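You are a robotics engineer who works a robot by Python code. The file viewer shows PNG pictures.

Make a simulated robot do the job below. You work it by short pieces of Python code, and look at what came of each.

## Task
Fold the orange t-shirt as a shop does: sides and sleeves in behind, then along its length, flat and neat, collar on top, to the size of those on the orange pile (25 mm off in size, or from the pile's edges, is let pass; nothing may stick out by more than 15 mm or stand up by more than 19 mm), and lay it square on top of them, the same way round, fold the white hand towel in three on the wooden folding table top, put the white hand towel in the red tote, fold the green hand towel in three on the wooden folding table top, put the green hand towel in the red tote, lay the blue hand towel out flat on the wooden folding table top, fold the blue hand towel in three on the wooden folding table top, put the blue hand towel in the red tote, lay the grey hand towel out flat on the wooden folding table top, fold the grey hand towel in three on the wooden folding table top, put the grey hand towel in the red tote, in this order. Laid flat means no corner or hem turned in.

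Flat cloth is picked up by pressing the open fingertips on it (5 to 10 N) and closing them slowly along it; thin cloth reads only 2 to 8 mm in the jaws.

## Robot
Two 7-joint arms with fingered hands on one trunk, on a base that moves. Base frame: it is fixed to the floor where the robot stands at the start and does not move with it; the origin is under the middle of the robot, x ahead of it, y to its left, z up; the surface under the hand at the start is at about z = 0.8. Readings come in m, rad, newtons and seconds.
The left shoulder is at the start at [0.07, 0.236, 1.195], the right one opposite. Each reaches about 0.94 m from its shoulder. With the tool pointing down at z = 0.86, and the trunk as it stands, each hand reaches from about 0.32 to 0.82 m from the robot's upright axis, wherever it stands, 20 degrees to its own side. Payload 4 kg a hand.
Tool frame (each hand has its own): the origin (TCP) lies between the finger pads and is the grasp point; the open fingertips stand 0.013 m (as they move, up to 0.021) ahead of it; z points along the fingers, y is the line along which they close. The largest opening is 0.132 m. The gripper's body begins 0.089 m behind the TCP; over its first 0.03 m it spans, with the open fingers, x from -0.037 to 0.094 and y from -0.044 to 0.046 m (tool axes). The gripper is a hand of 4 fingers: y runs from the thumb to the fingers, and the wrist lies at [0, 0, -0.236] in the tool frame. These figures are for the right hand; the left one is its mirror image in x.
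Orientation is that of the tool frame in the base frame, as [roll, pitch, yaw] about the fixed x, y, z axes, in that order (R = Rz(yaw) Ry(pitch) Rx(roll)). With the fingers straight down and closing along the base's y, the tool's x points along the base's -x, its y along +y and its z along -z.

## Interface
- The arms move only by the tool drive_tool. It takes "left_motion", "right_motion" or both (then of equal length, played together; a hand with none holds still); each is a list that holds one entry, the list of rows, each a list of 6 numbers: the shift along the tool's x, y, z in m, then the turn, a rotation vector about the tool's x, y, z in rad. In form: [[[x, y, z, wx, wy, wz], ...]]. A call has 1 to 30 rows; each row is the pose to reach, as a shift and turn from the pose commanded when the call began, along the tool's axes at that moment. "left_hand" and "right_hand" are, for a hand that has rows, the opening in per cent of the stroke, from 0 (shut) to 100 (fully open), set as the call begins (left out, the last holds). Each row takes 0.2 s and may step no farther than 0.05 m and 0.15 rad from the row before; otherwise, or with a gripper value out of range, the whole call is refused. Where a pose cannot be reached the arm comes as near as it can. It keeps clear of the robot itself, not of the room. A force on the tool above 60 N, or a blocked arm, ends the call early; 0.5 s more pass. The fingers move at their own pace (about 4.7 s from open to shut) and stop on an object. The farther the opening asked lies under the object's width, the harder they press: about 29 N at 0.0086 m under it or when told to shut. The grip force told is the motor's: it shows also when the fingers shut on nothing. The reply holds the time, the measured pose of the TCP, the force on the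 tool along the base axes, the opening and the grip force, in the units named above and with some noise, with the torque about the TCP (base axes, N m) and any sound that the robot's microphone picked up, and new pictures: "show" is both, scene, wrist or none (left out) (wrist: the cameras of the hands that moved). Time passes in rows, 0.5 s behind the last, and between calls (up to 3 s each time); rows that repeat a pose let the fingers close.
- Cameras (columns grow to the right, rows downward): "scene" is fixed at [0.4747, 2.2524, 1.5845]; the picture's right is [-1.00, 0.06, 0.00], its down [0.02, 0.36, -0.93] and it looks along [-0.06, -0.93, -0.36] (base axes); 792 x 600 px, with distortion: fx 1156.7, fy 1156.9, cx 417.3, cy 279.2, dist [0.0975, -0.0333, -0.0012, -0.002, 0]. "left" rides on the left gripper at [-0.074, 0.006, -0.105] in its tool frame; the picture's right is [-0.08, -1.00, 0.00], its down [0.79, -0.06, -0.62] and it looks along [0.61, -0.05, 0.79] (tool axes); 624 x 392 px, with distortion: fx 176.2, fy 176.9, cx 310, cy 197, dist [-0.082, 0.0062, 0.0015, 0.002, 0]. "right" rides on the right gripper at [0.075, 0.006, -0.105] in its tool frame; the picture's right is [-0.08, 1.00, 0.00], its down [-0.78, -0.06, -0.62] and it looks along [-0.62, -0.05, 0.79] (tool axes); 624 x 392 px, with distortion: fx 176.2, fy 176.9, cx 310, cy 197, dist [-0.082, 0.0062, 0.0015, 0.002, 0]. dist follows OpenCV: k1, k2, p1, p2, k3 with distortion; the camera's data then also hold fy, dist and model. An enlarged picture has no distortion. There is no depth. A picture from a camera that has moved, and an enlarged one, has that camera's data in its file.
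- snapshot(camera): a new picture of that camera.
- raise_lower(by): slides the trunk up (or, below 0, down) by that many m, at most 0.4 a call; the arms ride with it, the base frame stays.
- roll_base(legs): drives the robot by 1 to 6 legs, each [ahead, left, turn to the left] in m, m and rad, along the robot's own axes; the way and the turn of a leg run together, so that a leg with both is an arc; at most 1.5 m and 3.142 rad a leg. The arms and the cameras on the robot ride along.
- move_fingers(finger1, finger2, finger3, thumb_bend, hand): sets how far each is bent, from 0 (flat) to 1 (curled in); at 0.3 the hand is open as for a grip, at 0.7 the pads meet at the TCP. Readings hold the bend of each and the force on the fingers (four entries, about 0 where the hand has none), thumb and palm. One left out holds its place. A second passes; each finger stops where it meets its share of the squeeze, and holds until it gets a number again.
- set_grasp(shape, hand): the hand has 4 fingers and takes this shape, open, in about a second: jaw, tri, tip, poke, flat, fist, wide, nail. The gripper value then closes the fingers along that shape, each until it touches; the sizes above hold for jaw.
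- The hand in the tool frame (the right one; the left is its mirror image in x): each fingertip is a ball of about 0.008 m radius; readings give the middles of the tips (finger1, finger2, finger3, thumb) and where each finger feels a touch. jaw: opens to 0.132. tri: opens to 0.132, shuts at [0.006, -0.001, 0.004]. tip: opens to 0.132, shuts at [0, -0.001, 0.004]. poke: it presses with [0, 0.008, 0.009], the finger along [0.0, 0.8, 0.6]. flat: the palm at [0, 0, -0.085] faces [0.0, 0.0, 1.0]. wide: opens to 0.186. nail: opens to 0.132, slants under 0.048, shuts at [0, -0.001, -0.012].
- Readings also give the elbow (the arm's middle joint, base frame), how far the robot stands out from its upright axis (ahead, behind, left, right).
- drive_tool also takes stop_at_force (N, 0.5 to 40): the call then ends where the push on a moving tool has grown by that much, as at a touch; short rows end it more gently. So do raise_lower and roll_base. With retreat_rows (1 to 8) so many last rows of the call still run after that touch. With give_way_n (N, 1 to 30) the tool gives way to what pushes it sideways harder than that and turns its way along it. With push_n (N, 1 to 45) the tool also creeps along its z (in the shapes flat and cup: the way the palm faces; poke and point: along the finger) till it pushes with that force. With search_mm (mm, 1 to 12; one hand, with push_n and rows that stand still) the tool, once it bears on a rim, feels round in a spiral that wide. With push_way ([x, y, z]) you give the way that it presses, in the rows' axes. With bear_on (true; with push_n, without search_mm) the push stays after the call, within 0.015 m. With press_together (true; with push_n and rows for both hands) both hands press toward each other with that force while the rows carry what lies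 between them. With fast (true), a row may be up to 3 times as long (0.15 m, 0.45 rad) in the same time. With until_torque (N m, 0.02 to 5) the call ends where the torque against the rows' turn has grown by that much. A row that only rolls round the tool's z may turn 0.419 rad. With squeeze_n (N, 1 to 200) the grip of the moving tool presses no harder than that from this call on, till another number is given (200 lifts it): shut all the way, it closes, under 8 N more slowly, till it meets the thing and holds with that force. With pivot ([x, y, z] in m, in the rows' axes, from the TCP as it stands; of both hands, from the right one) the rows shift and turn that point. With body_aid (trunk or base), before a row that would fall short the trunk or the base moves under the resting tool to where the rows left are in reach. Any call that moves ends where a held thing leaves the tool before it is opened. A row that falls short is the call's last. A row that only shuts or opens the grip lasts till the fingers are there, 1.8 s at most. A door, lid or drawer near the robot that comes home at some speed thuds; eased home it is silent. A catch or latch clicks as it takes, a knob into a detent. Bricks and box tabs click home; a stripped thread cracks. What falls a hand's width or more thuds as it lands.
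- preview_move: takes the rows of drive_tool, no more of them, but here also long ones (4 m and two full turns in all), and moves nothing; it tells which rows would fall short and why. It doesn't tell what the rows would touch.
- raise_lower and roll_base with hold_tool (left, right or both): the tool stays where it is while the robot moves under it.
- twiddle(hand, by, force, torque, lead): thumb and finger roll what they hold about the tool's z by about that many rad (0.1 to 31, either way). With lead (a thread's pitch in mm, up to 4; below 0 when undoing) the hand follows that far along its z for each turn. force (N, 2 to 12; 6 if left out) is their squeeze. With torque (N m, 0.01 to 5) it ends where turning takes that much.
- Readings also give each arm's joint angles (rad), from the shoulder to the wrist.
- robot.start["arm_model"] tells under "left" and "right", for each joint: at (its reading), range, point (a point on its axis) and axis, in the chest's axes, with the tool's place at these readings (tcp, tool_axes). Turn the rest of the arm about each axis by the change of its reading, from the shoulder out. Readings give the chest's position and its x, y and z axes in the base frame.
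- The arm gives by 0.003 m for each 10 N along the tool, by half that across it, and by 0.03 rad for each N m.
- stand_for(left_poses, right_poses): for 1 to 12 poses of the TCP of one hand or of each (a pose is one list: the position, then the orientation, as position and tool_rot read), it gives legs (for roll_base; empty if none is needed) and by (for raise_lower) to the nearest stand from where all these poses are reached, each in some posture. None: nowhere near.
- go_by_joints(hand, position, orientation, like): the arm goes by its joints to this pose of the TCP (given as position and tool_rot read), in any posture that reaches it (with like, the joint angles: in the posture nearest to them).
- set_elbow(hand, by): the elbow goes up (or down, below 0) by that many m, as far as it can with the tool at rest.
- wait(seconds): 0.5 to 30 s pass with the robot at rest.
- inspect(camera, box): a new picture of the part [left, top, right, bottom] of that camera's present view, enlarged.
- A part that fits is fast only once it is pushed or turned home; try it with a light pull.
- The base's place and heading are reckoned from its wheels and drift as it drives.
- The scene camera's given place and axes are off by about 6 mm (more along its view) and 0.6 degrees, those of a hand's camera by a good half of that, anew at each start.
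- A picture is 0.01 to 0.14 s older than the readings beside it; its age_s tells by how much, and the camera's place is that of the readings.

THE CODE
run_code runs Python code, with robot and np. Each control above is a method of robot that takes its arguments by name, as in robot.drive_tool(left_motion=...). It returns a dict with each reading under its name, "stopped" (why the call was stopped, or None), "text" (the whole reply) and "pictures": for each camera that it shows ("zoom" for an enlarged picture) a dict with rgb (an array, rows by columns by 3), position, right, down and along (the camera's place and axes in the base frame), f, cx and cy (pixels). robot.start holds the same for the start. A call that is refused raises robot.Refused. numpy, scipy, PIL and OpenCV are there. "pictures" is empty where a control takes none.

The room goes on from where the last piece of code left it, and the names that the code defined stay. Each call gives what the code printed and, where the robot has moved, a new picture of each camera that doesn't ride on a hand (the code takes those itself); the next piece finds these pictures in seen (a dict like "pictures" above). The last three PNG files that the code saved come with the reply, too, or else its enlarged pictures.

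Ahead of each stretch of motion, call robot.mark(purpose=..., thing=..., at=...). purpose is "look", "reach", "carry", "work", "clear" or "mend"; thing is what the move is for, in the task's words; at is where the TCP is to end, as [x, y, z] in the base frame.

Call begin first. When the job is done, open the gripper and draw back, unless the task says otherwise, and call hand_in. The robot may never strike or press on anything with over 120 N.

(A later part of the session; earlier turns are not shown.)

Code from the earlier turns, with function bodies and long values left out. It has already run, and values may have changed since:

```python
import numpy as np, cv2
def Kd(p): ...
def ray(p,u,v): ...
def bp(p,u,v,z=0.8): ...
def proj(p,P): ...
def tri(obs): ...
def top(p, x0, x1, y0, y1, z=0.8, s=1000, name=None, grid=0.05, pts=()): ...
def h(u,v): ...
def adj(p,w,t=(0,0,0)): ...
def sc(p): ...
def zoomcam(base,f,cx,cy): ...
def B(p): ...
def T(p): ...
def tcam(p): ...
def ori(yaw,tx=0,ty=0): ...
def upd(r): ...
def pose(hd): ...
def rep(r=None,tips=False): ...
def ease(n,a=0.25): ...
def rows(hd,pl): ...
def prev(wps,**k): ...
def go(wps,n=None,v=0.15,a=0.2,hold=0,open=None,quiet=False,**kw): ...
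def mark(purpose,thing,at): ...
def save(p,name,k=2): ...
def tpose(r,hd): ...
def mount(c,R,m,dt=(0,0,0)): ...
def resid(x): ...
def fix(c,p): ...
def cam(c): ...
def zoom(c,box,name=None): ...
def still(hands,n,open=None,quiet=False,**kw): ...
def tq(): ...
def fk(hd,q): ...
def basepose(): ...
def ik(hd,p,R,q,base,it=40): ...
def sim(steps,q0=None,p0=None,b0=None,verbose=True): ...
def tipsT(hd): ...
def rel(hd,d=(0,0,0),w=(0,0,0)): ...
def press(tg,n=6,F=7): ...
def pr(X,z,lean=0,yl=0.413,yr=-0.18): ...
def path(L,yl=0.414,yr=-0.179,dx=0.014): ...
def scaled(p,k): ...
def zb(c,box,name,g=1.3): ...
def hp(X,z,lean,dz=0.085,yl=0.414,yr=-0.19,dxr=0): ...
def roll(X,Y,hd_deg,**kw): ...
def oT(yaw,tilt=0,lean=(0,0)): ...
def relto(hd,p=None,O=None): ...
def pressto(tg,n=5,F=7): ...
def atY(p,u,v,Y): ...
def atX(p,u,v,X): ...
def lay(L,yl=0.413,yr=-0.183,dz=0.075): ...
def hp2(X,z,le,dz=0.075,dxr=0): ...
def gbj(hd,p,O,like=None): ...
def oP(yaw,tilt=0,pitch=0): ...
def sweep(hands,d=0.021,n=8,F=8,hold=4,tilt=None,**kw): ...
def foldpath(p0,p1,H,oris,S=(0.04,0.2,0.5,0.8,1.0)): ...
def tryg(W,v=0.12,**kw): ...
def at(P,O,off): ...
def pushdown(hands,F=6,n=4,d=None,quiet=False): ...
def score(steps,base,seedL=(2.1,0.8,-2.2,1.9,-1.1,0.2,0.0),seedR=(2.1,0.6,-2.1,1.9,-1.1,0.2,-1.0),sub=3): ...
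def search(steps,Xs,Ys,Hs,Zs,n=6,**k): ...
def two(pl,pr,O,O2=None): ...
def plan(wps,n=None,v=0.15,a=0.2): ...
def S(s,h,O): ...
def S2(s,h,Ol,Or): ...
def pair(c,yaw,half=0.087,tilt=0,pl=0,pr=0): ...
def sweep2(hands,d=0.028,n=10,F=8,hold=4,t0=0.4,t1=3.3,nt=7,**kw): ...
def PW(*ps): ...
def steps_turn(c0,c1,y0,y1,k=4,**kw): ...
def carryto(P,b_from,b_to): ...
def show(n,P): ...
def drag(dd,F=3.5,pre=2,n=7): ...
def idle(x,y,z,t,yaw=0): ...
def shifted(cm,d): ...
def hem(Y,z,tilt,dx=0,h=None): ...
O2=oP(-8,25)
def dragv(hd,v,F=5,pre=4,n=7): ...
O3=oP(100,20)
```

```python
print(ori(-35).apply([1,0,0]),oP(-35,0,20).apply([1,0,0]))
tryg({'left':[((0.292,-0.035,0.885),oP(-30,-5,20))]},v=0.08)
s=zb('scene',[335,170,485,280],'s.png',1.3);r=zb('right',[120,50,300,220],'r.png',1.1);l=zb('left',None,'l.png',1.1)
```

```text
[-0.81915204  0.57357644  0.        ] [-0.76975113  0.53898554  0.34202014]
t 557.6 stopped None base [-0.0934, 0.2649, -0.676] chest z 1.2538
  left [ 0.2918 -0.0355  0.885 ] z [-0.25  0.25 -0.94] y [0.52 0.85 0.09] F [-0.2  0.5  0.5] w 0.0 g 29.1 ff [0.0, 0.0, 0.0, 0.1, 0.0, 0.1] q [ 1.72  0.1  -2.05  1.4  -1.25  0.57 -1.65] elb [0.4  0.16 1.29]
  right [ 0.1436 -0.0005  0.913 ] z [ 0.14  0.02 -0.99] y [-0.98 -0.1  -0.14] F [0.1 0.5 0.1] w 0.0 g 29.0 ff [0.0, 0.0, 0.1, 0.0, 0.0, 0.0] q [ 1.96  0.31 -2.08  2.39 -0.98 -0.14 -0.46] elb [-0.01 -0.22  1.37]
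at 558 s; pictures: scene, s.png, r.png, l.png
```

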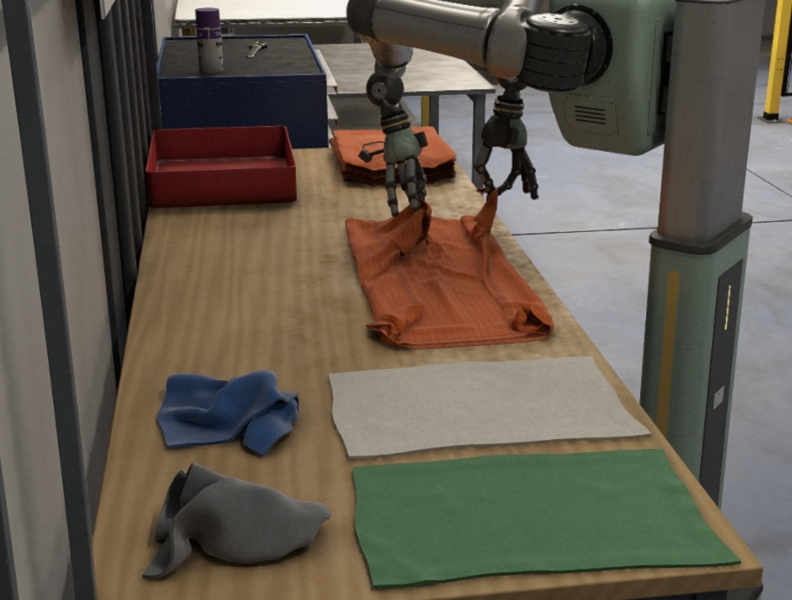

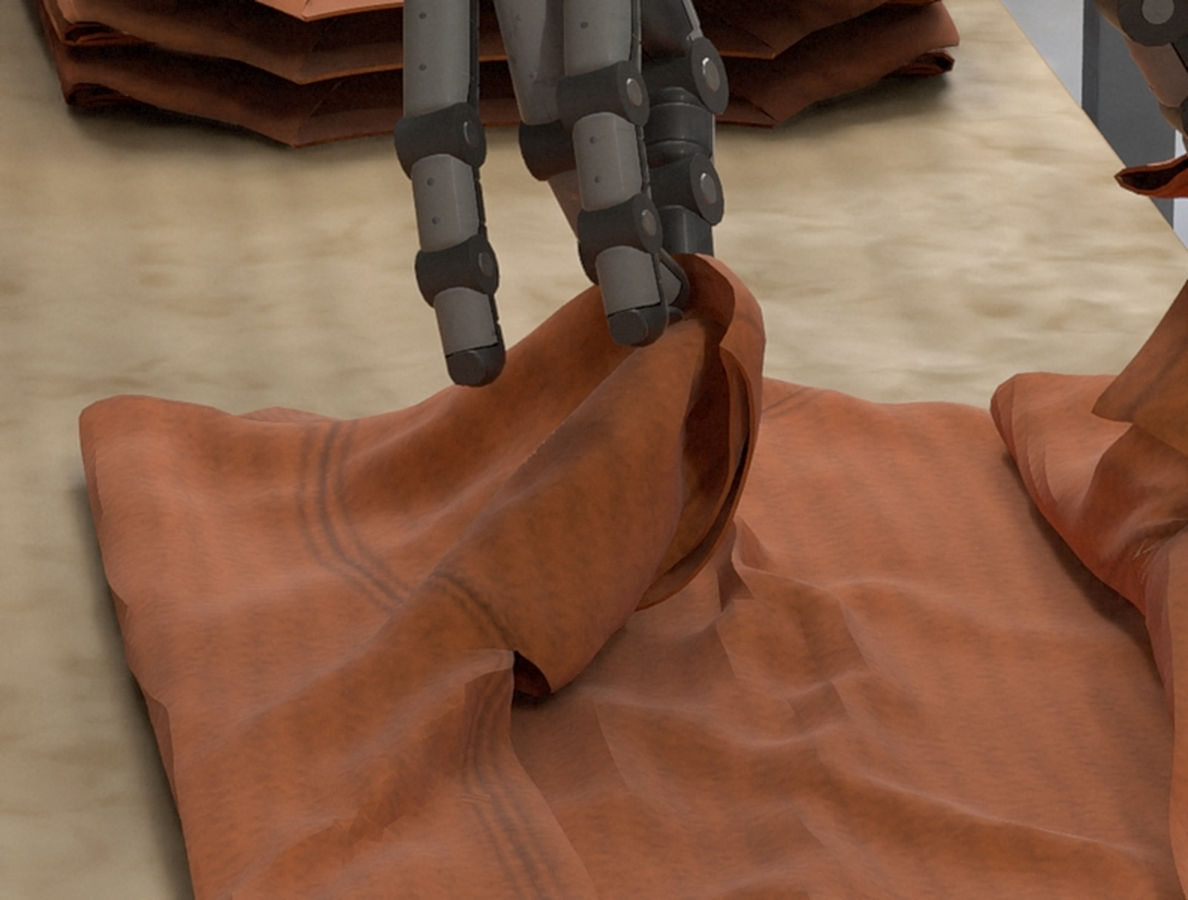

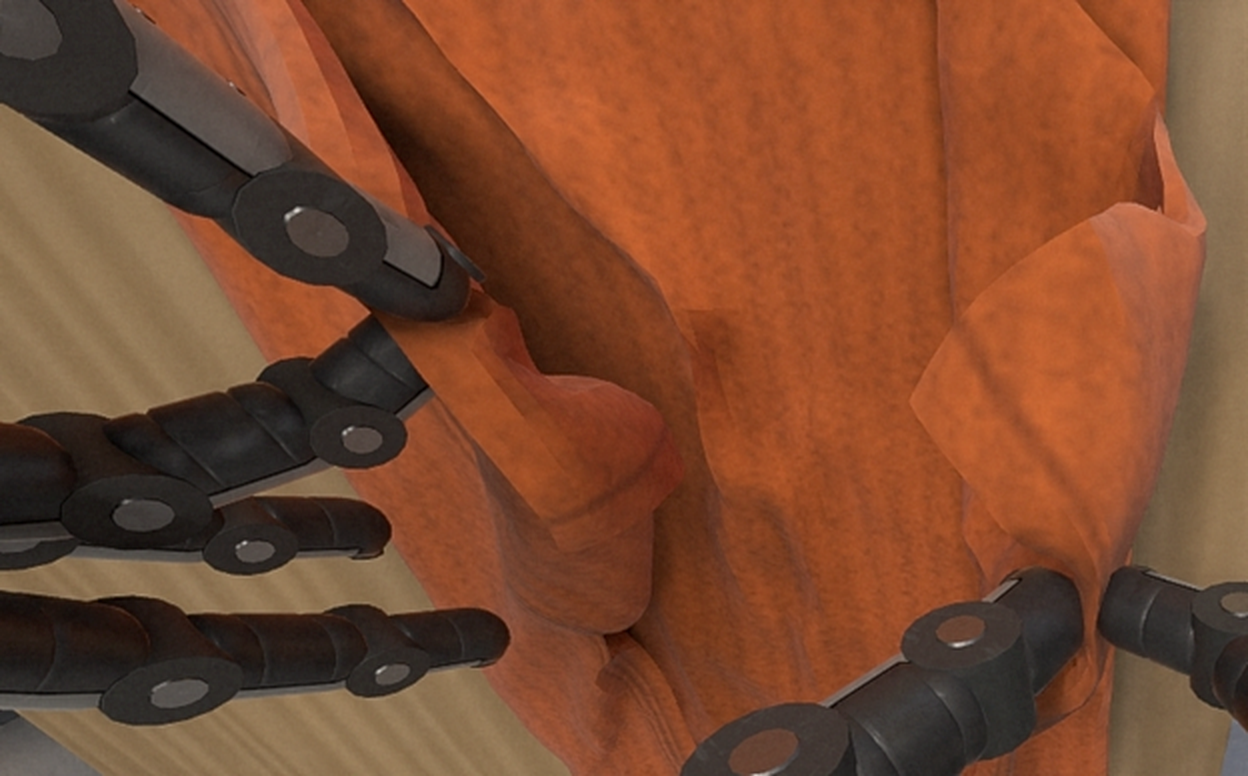

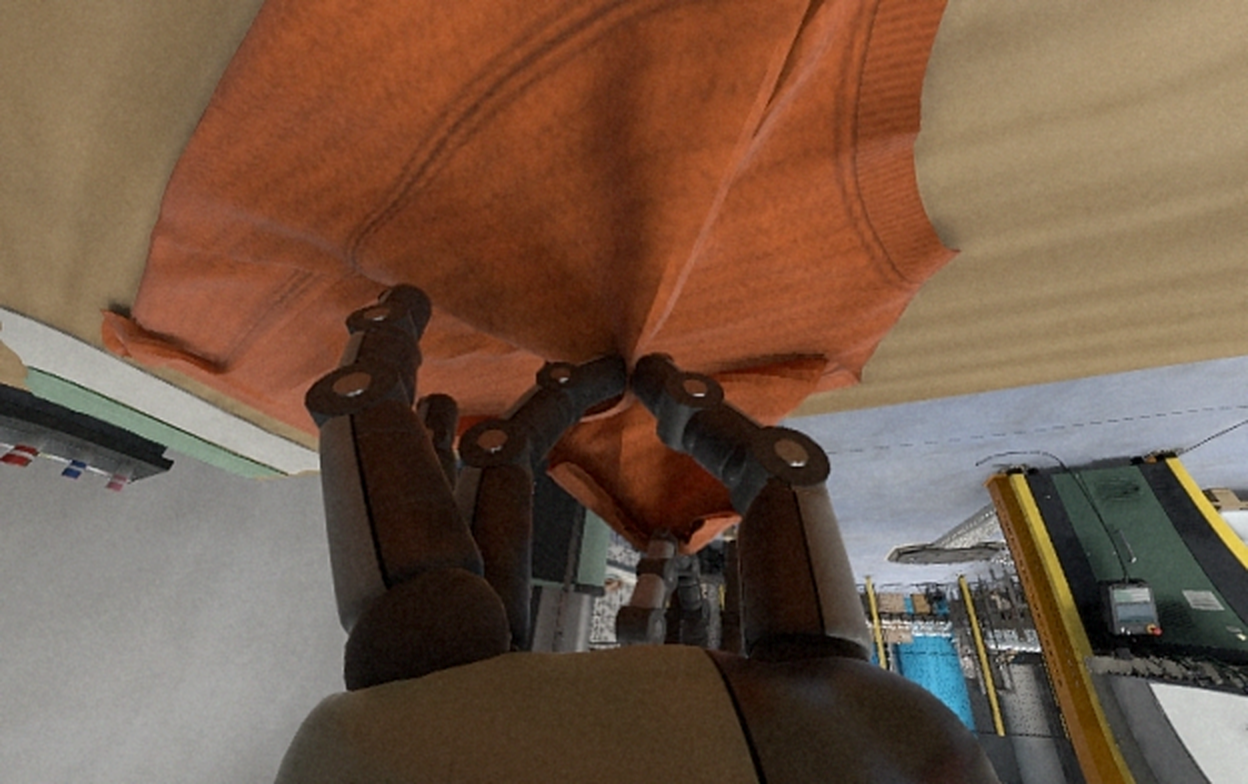

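```python
tryg({'left':[((0.35,-0.04,0.90),oP(-28,-3,20)),((0.41,-0.04,0.92),oP(-25,0,20)),((0.385,-0.035,0.96),oP(-25,0,20))]},v=0.1)
s=zb('scene',[335,150,485,280],'s.png',1.3);r=zb('right',[60,50,300,260],'r.png',1.1)
```

```text
t 560.5 stopped None base [-0.0934, 0.2649, -0.676] chest z 1.2537
  left [ 0.3854 -0.0346  0.96  ] z [-0.31  0.14 -0.94] y [ 0.42  0.91 -0.  ] F [-0.2  0.3  0.3] w 0.0 g 29.0 ff [0.0, 0.0, 0.0, 0.0, 0.0, 0.1] q [ 1.87  0.25 -2.11  1.32 -1.27  0.73 -1.78] elb [0.43 0.21 1.34]
  right [ 0.1438 -0.0003  0.913 ] z [ 0.14  0.02 -0.99] y [-0.98 -0.1  -0.14] F [-0.2  0.1  0.2] w 0.0 g 29.4 ff [0.1, 0.1, 0.0, 0.0, 0.0, 0.0] q [ 1.96  0.31 -2.08  2.39 -0.98 -0.14 -0.46] elb [-0.01 -0.22  1.37]
at 562 s; pictures: scene, s.png, r.png
```

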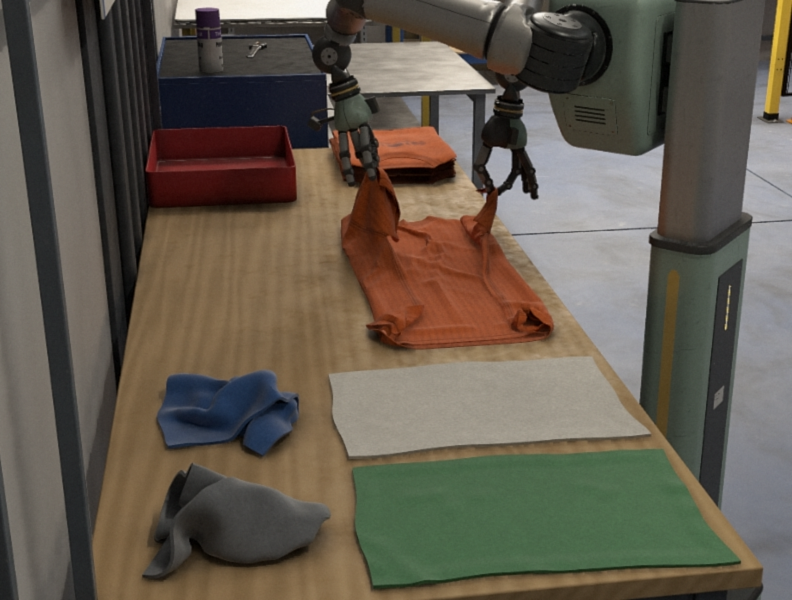

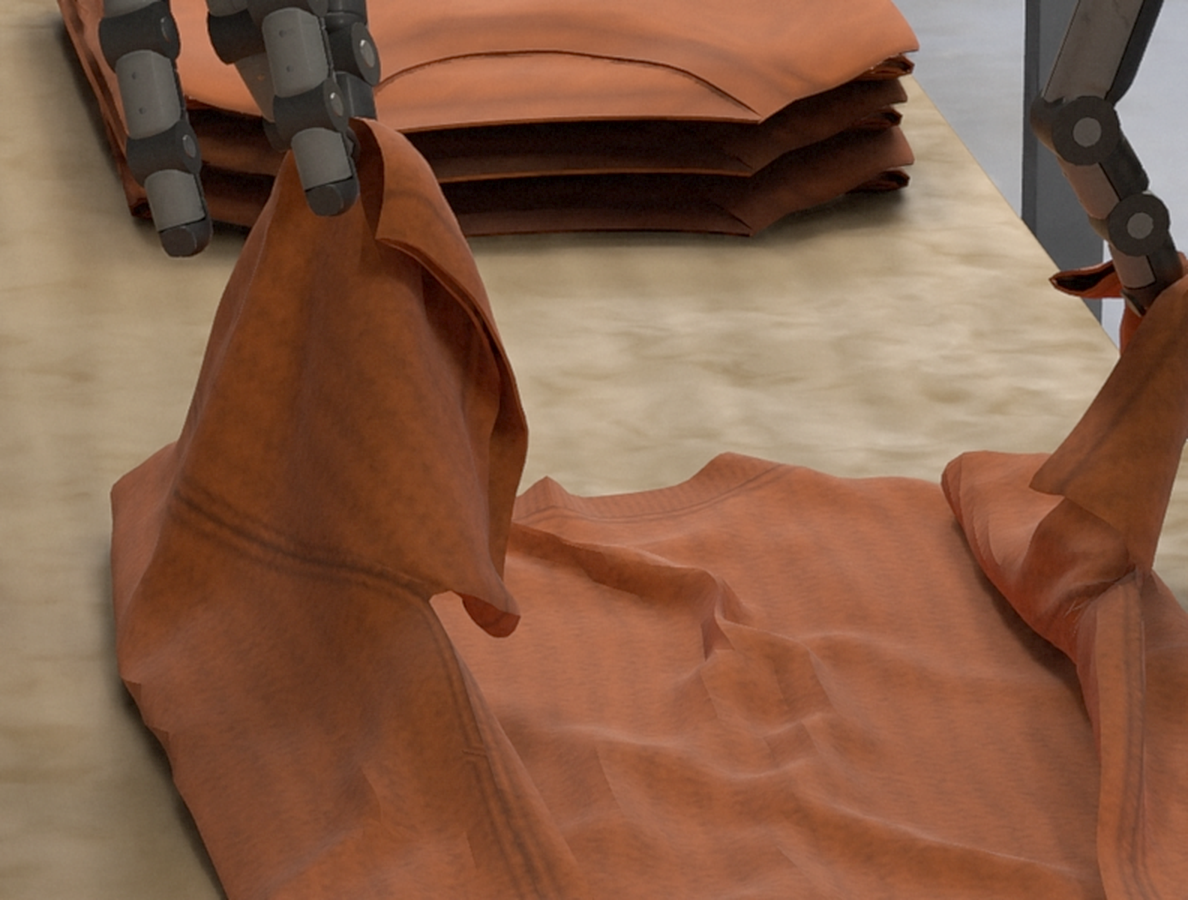

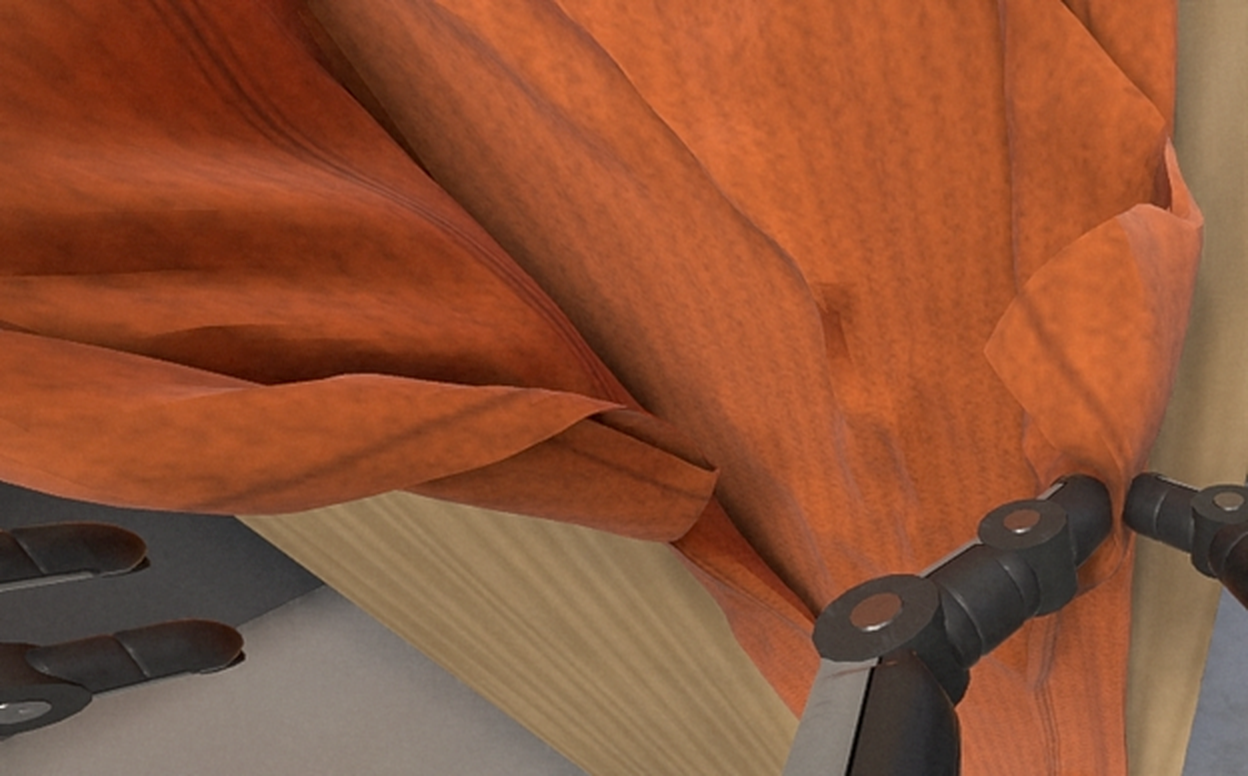

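```python
mark('mend','orange t-shirt',(0.277,-0.032,0.832))
tryg({'left':[((0.335,-0.042,0.937),oP(-22,-3,20)),((0.297,-0.04,0.89),oP(-22,-6,15)),((0.277,-0.034,0.834),oP(-22,-8,5))]},v=0.1)
s=zb('scene',[335,170,485,280],'s.png',1.3);r=zb('right',[120,50,300,220],'r.png',1.1);l=zb('left',None,'l.png',1.1)
```

```text
t 564.3 stopped None base [-0.0934, 0.2649, -0.676] chest z 1.2537
  left [ 0.2767 -0.0349  0.8337] z [-0.03  0.16 -0.99] y [0.38 0.92 0.14] F [-0.4  0.3  1.5] w 0.0 g 29.2 ff [0.0, 0.0, 0.0, 0.1, 0.0, 0.0] q [ 1.67  0.06 -2.06  1.56 -1.19  0.22 -1.28] elb [0.39 0.15 1.27]
  right [ 0.1436 -0.0007  0.913 ] z [ 0.14  0.02 -0.99] y [-0.98 -0.1  -0.14] F [-0.1  0.2  0.1] w 0.0 g 28.3 ff [0.0, 0.1, 0.0, 0.1, 0.0, 0.0] q [ 1.96  0.31 -2.08  2.39 -0.98 -0.14 -0.46] elb [-0.01 -0.22  1.37]
at 564 s; pictures: scene, s.png, r.png, l.png
```

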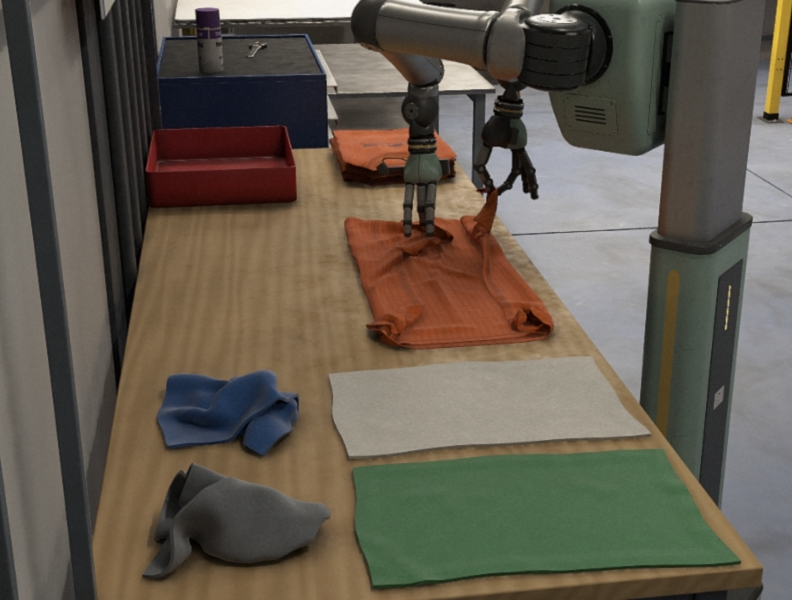

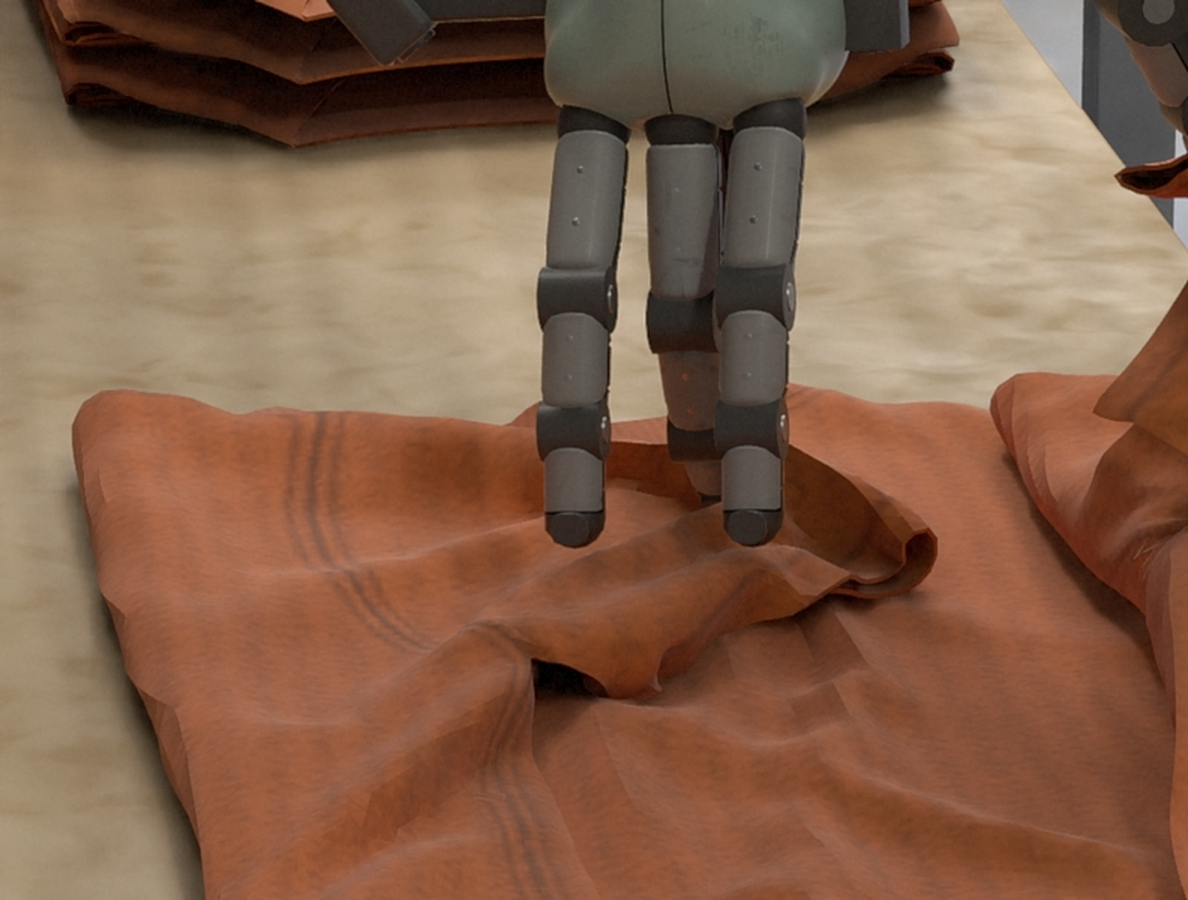

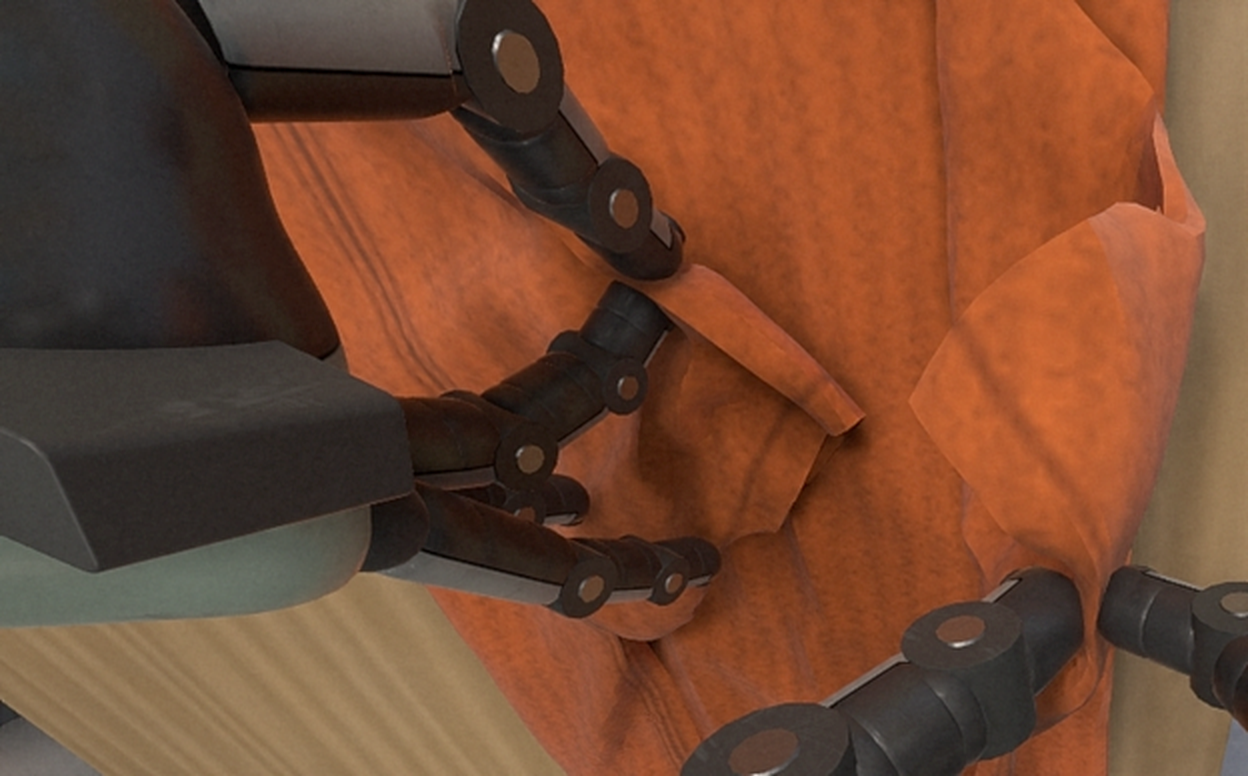

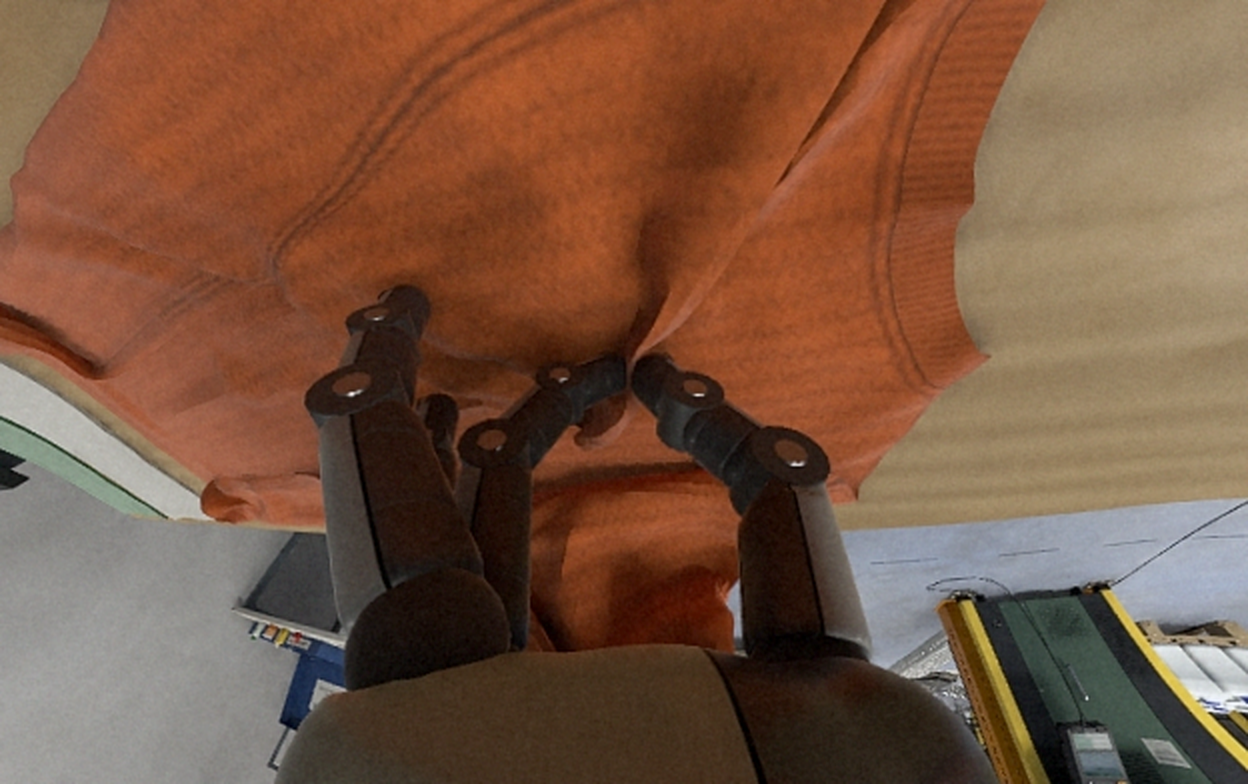

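```python
go({'left':[((0.272,-0.045,0.824),oP(-22,-4,0)),((0.264,-0.066,0.824),oP(-22,2,0))]},n=6,open=24,quiet=True)
mark('mend','orange t-shirt',(0.50,0.05,0.96))
tryg({'left':[((0.275,-0.06,0.875),oP(-18,0,0)),((0.38,0.0,0.94),oP(-5,0,0)),((0.46,0.04,0.95),oP(0,0,0))]},v=0.2)
s=zb('scene',[335,190,515,300],'s.png',1.3);l=zb('left',None,'l.png',1.1)
top(zoom('left',[100,60,500,300]),0.10,0.50,-0.20,0.30,0.81,2200,'tl.png',0.02)
```

```text
t 568.8 stopped None base [-0.0934, 0.2649, -0.676] chest z 1.2539
  left [0.4595 0.0405 0.9498] z [-0. -0. -1.] y [ 0.  1. -0.] F [ 0.1 -0.1  1.1] w 0.0337 g 0.1 ff [0.0, 0.0, 0.0, 0.1, 0.0, 0.0] q [ 1.92  0.6  -2.05  1.75 -1.25  0.23 -1.25] elb [0.48 0.32 1.34]
  right [0.1444 0.0001 0.9132] z [ 0.14  0.02 -0.99] y [-0.98 -0.1  -0.14] F [ 0.1  0.2 -0.1] w 0.0 g 28.9 ff [0.1, 0.1, 0.0, 0.1, 0.0, 0.0] q [ 1.96  0.31 -2.08  2.39 -0.98 -0.14 -0.46] elb [-0.01 -0.22  1.37]
at 569 s; pictures: scene, s.png, l.png, tl.png
```

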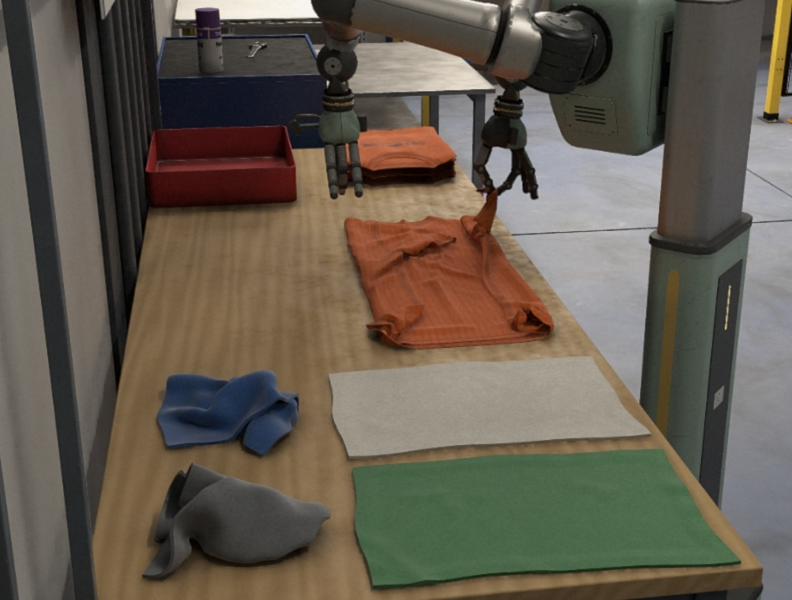

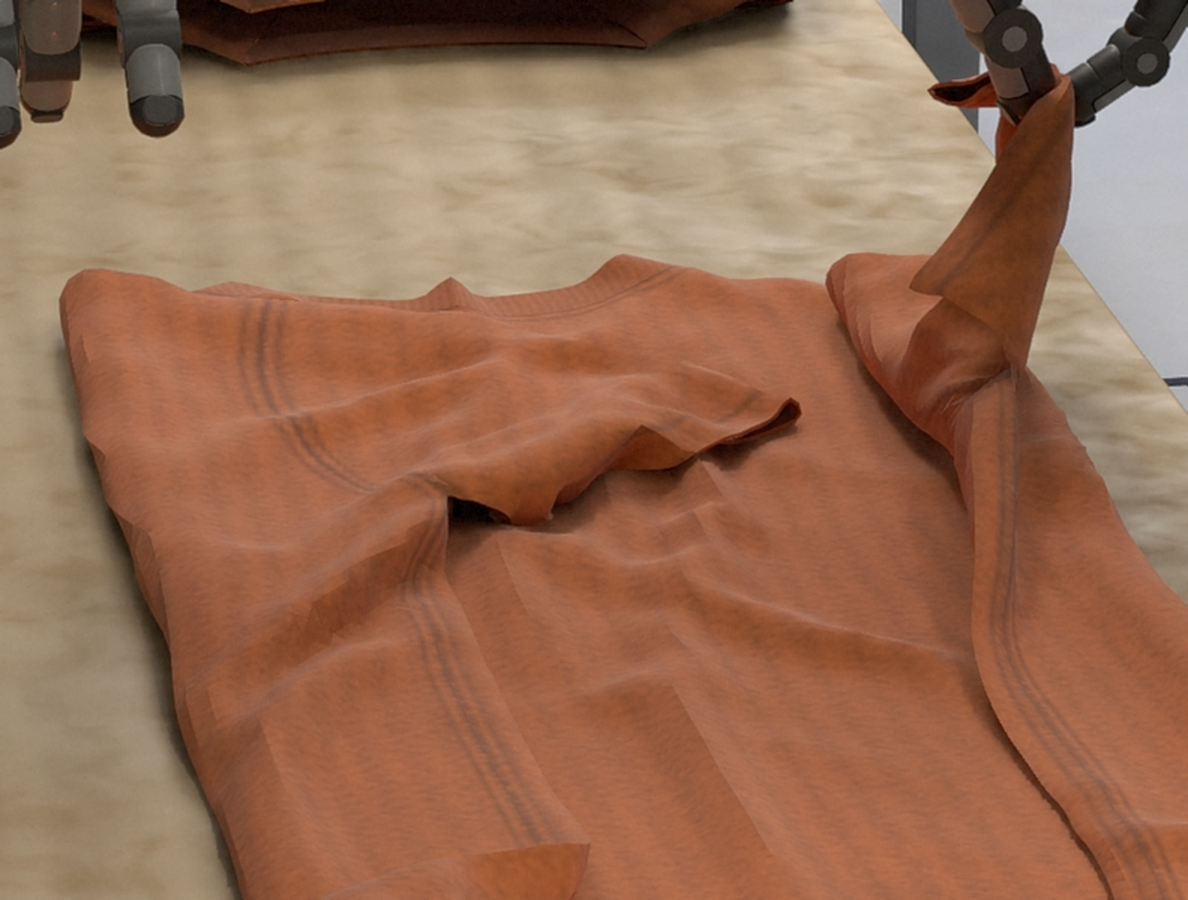

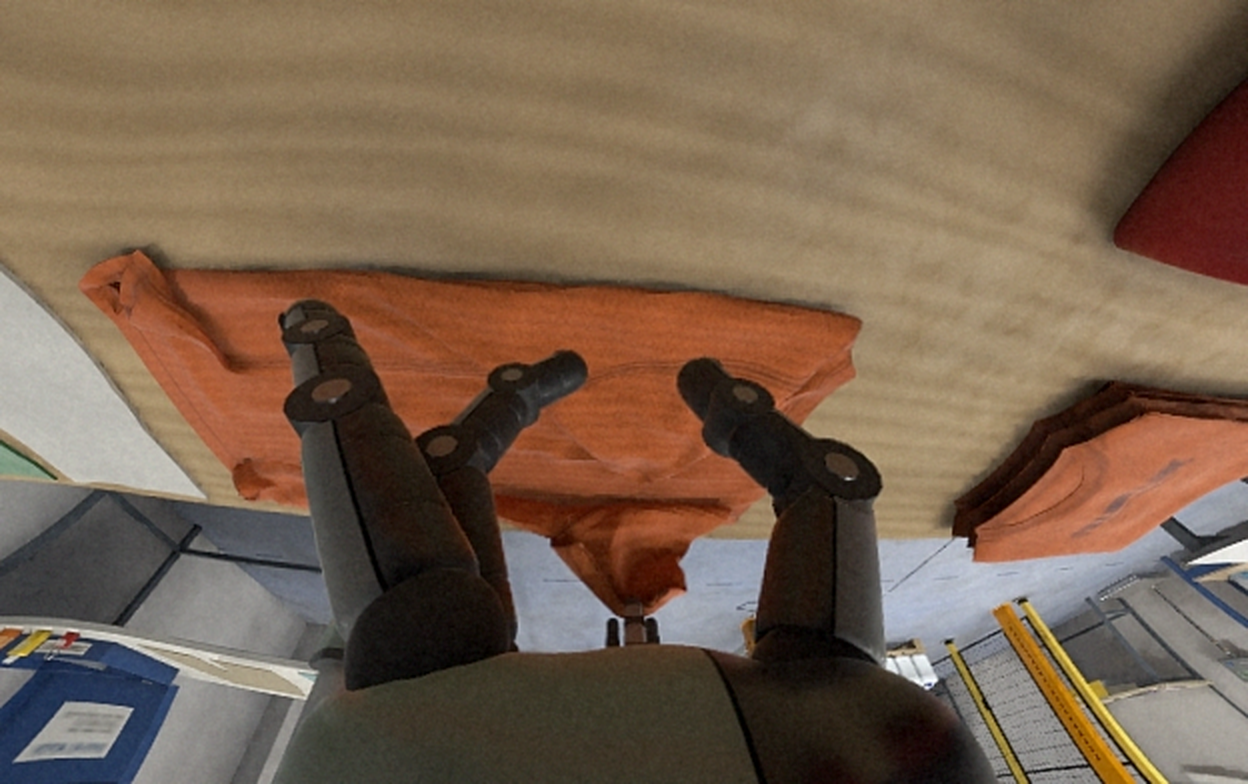

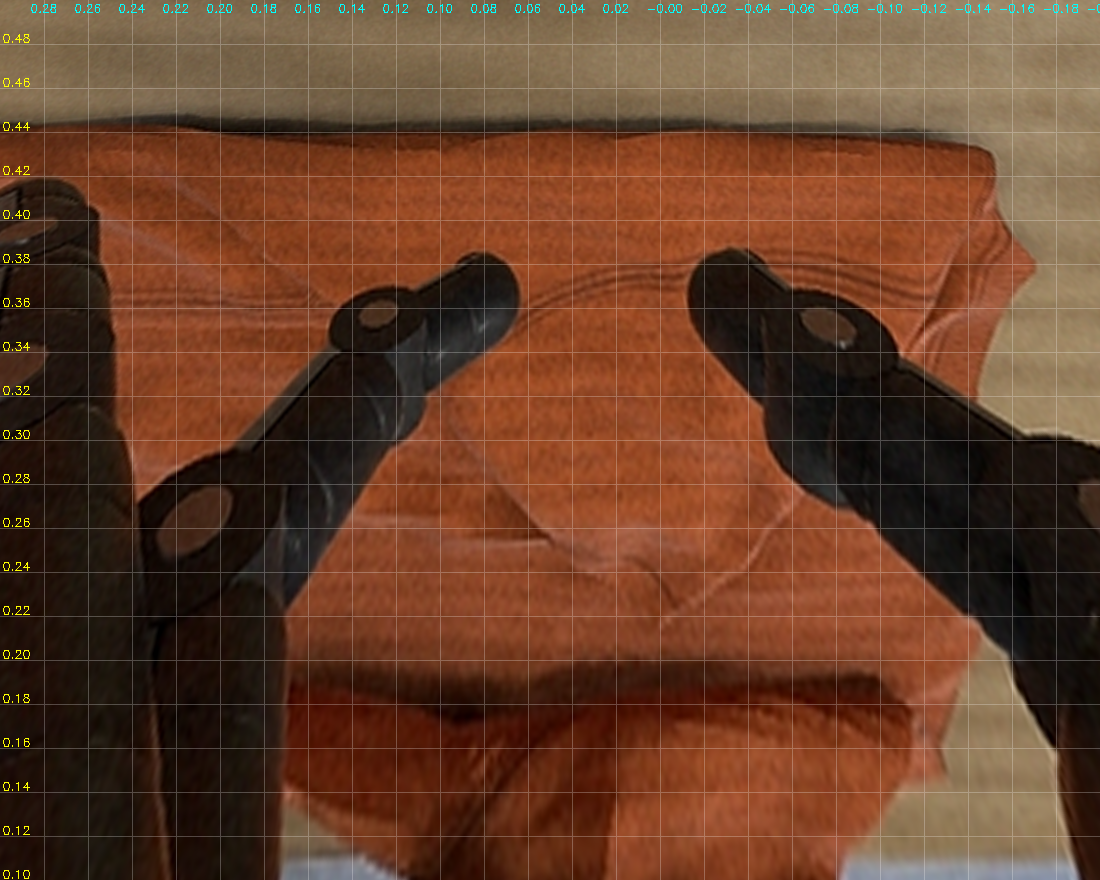

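```python
mark('mend','orange t-shirt',(0.36,0.038,0.845))
tryg({'right':[((0.19,0.012,0.965),oP(104,8)),((0.28,0.03,0.95),oP(114,4)),((0.34,0.037,0.895),oP(121,0)),((0.36,0.038,0.848),oP(123,-6))],
      'left':[((0.49,0.08,0.96),oP(0)),((0.51,0.14,0.96),oP(0)),((0.51,0.17,0.96),oP(0)),((0.51,0.18,0.96),oP(0))]},v=0.11)
s=zb('scene',[335,190,515,300],'s.png',1.3);r=zb('right',None,'r.png',1.1)
top(zoom('left',[100,100,620,330]),0.10,0.50,-0.20,0.50,0.81,1700,'tl.png',0.02)
```

```text
t 573.4 stopped None base [-0.0934, 0.2649, -0.676] chest z 1.2485
  left [0.5094 0.18   0.9604] z [ 0.01 -0.   -1.  ] y [-0.  1. -0.] F [-0.2 -0.2  1.2] w 0.0337 g 0.1 ff [0.0, 0.0, 0.0, 0.0, 0.0, 0.1] q [ 2.07  1.   -2.14  1.97 -1.34  0.18 -1.45] elb [0.48 0.46 1.33]
  right [0.3592 0.0381 0.8474] z [-0.09 -0.05 -0.99] y [-0.83 -0.54  0.1 ] F [ 0.3  0.2 -0.7] w 0.0 g 29.0 ff [0.1, 0.0, 0.0, 0.1, 0.0, 0.0] q [ 1.74 -0.36 -2.13  1.24 -1.13  0.37 -1.31] elb [ 0.15 -0.06  1.29]
at 575 s; pictures: scene, s.png, r.png, tl.png
```

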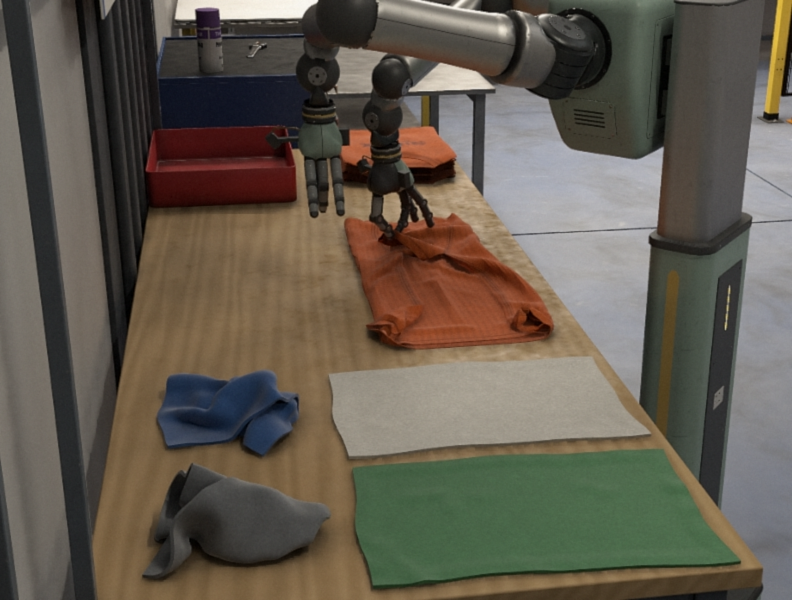

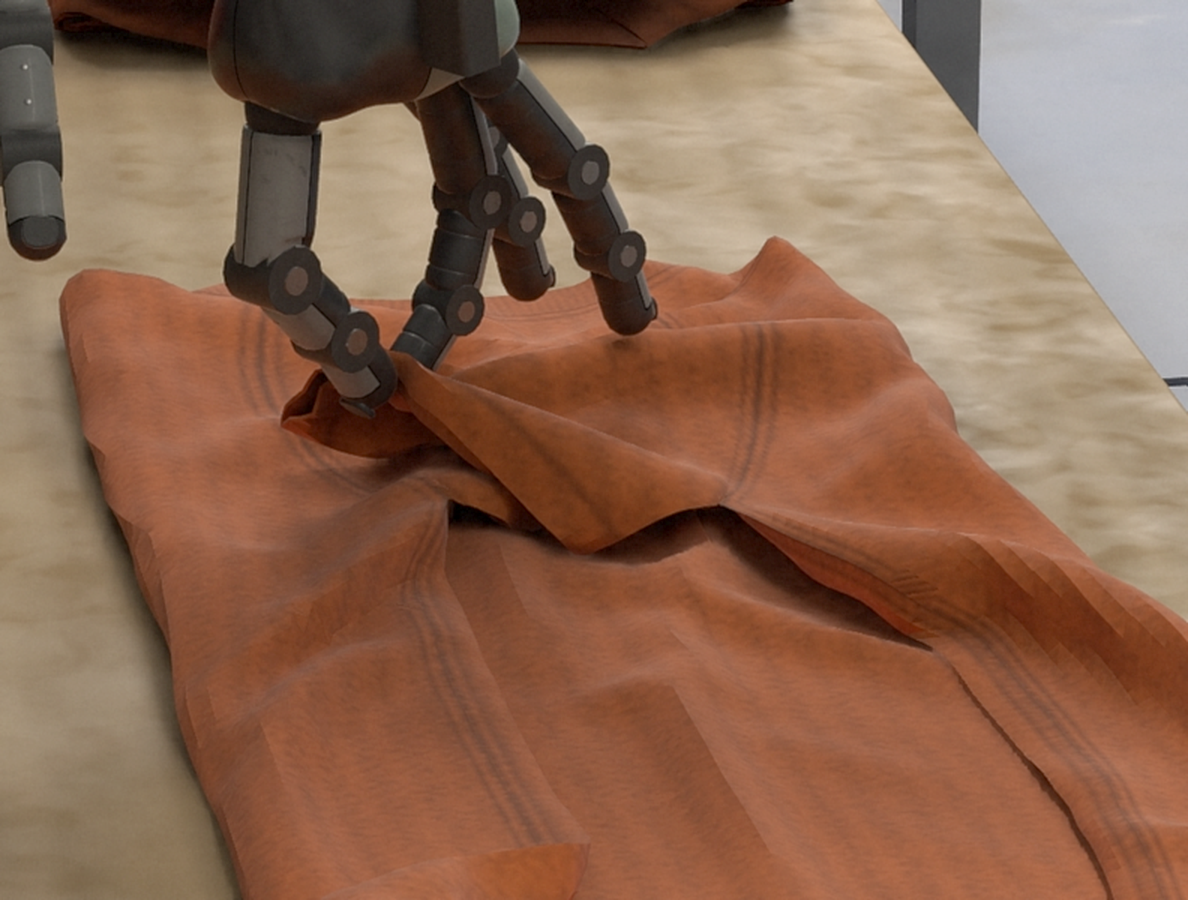

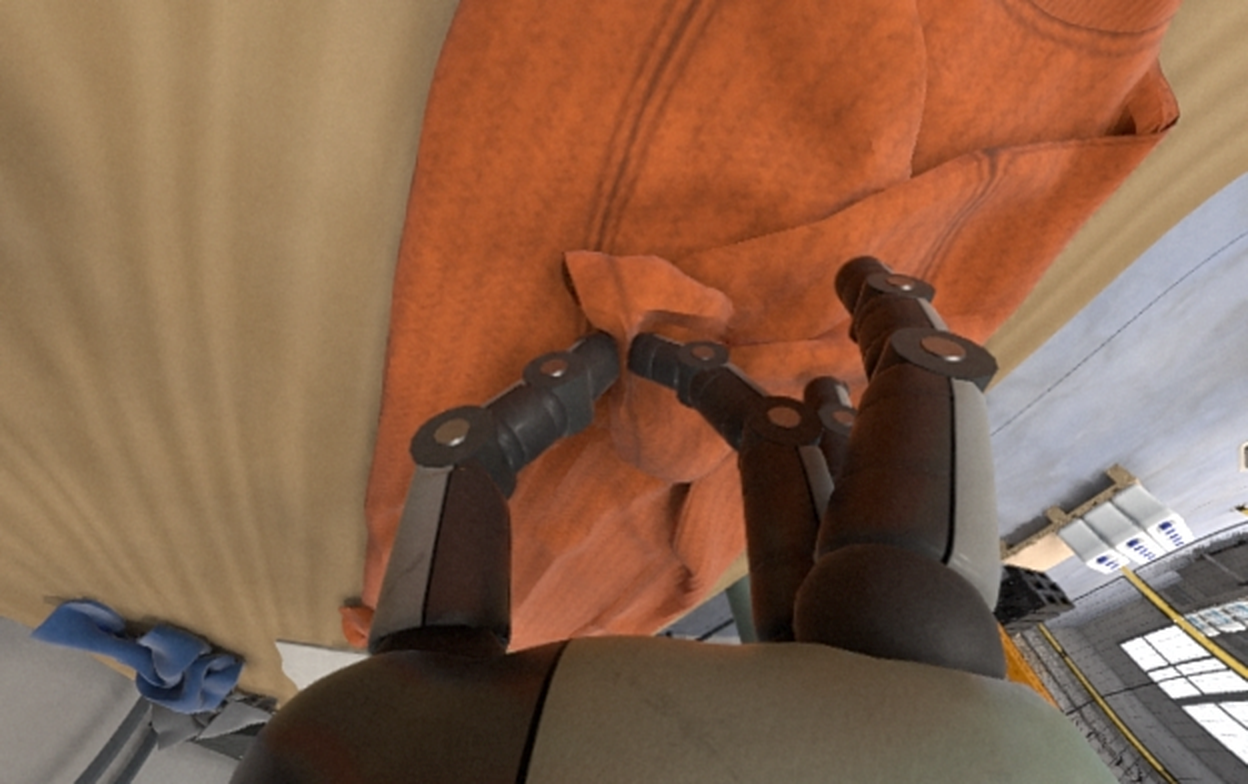

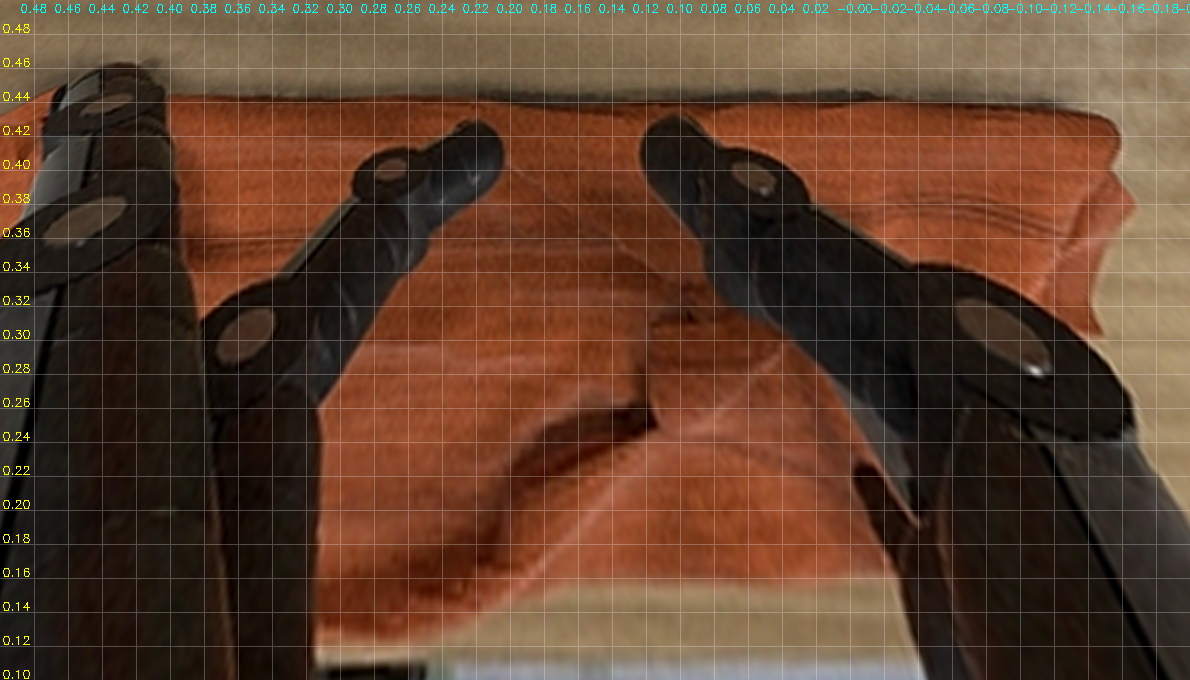

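```python
for nm,u,v,z in (('far sh',62,300,0.815),('far1',88,440,0.81),('far2',170,660,0.81),('far3',232,880,0.81),('near sh',775,237,0.83),('near1',912,350,0.815),('near2',957,432,0.812),('near3',1085,556,0.812),('near4',1187,625,0.812),('armpitN',725,503,0.83),('armpitF',447,497,0.83),('tipN',650,262,0.812)):
    print(nm,bp(s,u,v,z).round(3))
ra=zoom('right',[330,0,620,330])
top(ra,0.10,0.46,-0.20,0.30,0.815,2200,'tr.png',0.02)
s2=zb('scene',[420,200,560,350],'s2.png',1.3)
```

```text
far sh [ 0.448 -0.142  0.815]
far1 [ 0.453 -0.017  0.81 ]
far2 [0.449 0.177 0.81 ]
far3 [0.452 0.343 0.81 ]
near sh [ 0.216 -0.128  0.83 ]
near1 [ 0.186 -0.052  0.815]
near2 [0.187 0.02  0.812]
near3 [0.173 0.136 0.812]
near4 [0.157 0.197 0.812]
armpitN [0.279 0.124 0.83 ]
armpitF [0.359 0.107 0.83 ]
tipN [ 0.251 -0.164  0.812]
at 575 s; pictures: tr.png, s2.png
```

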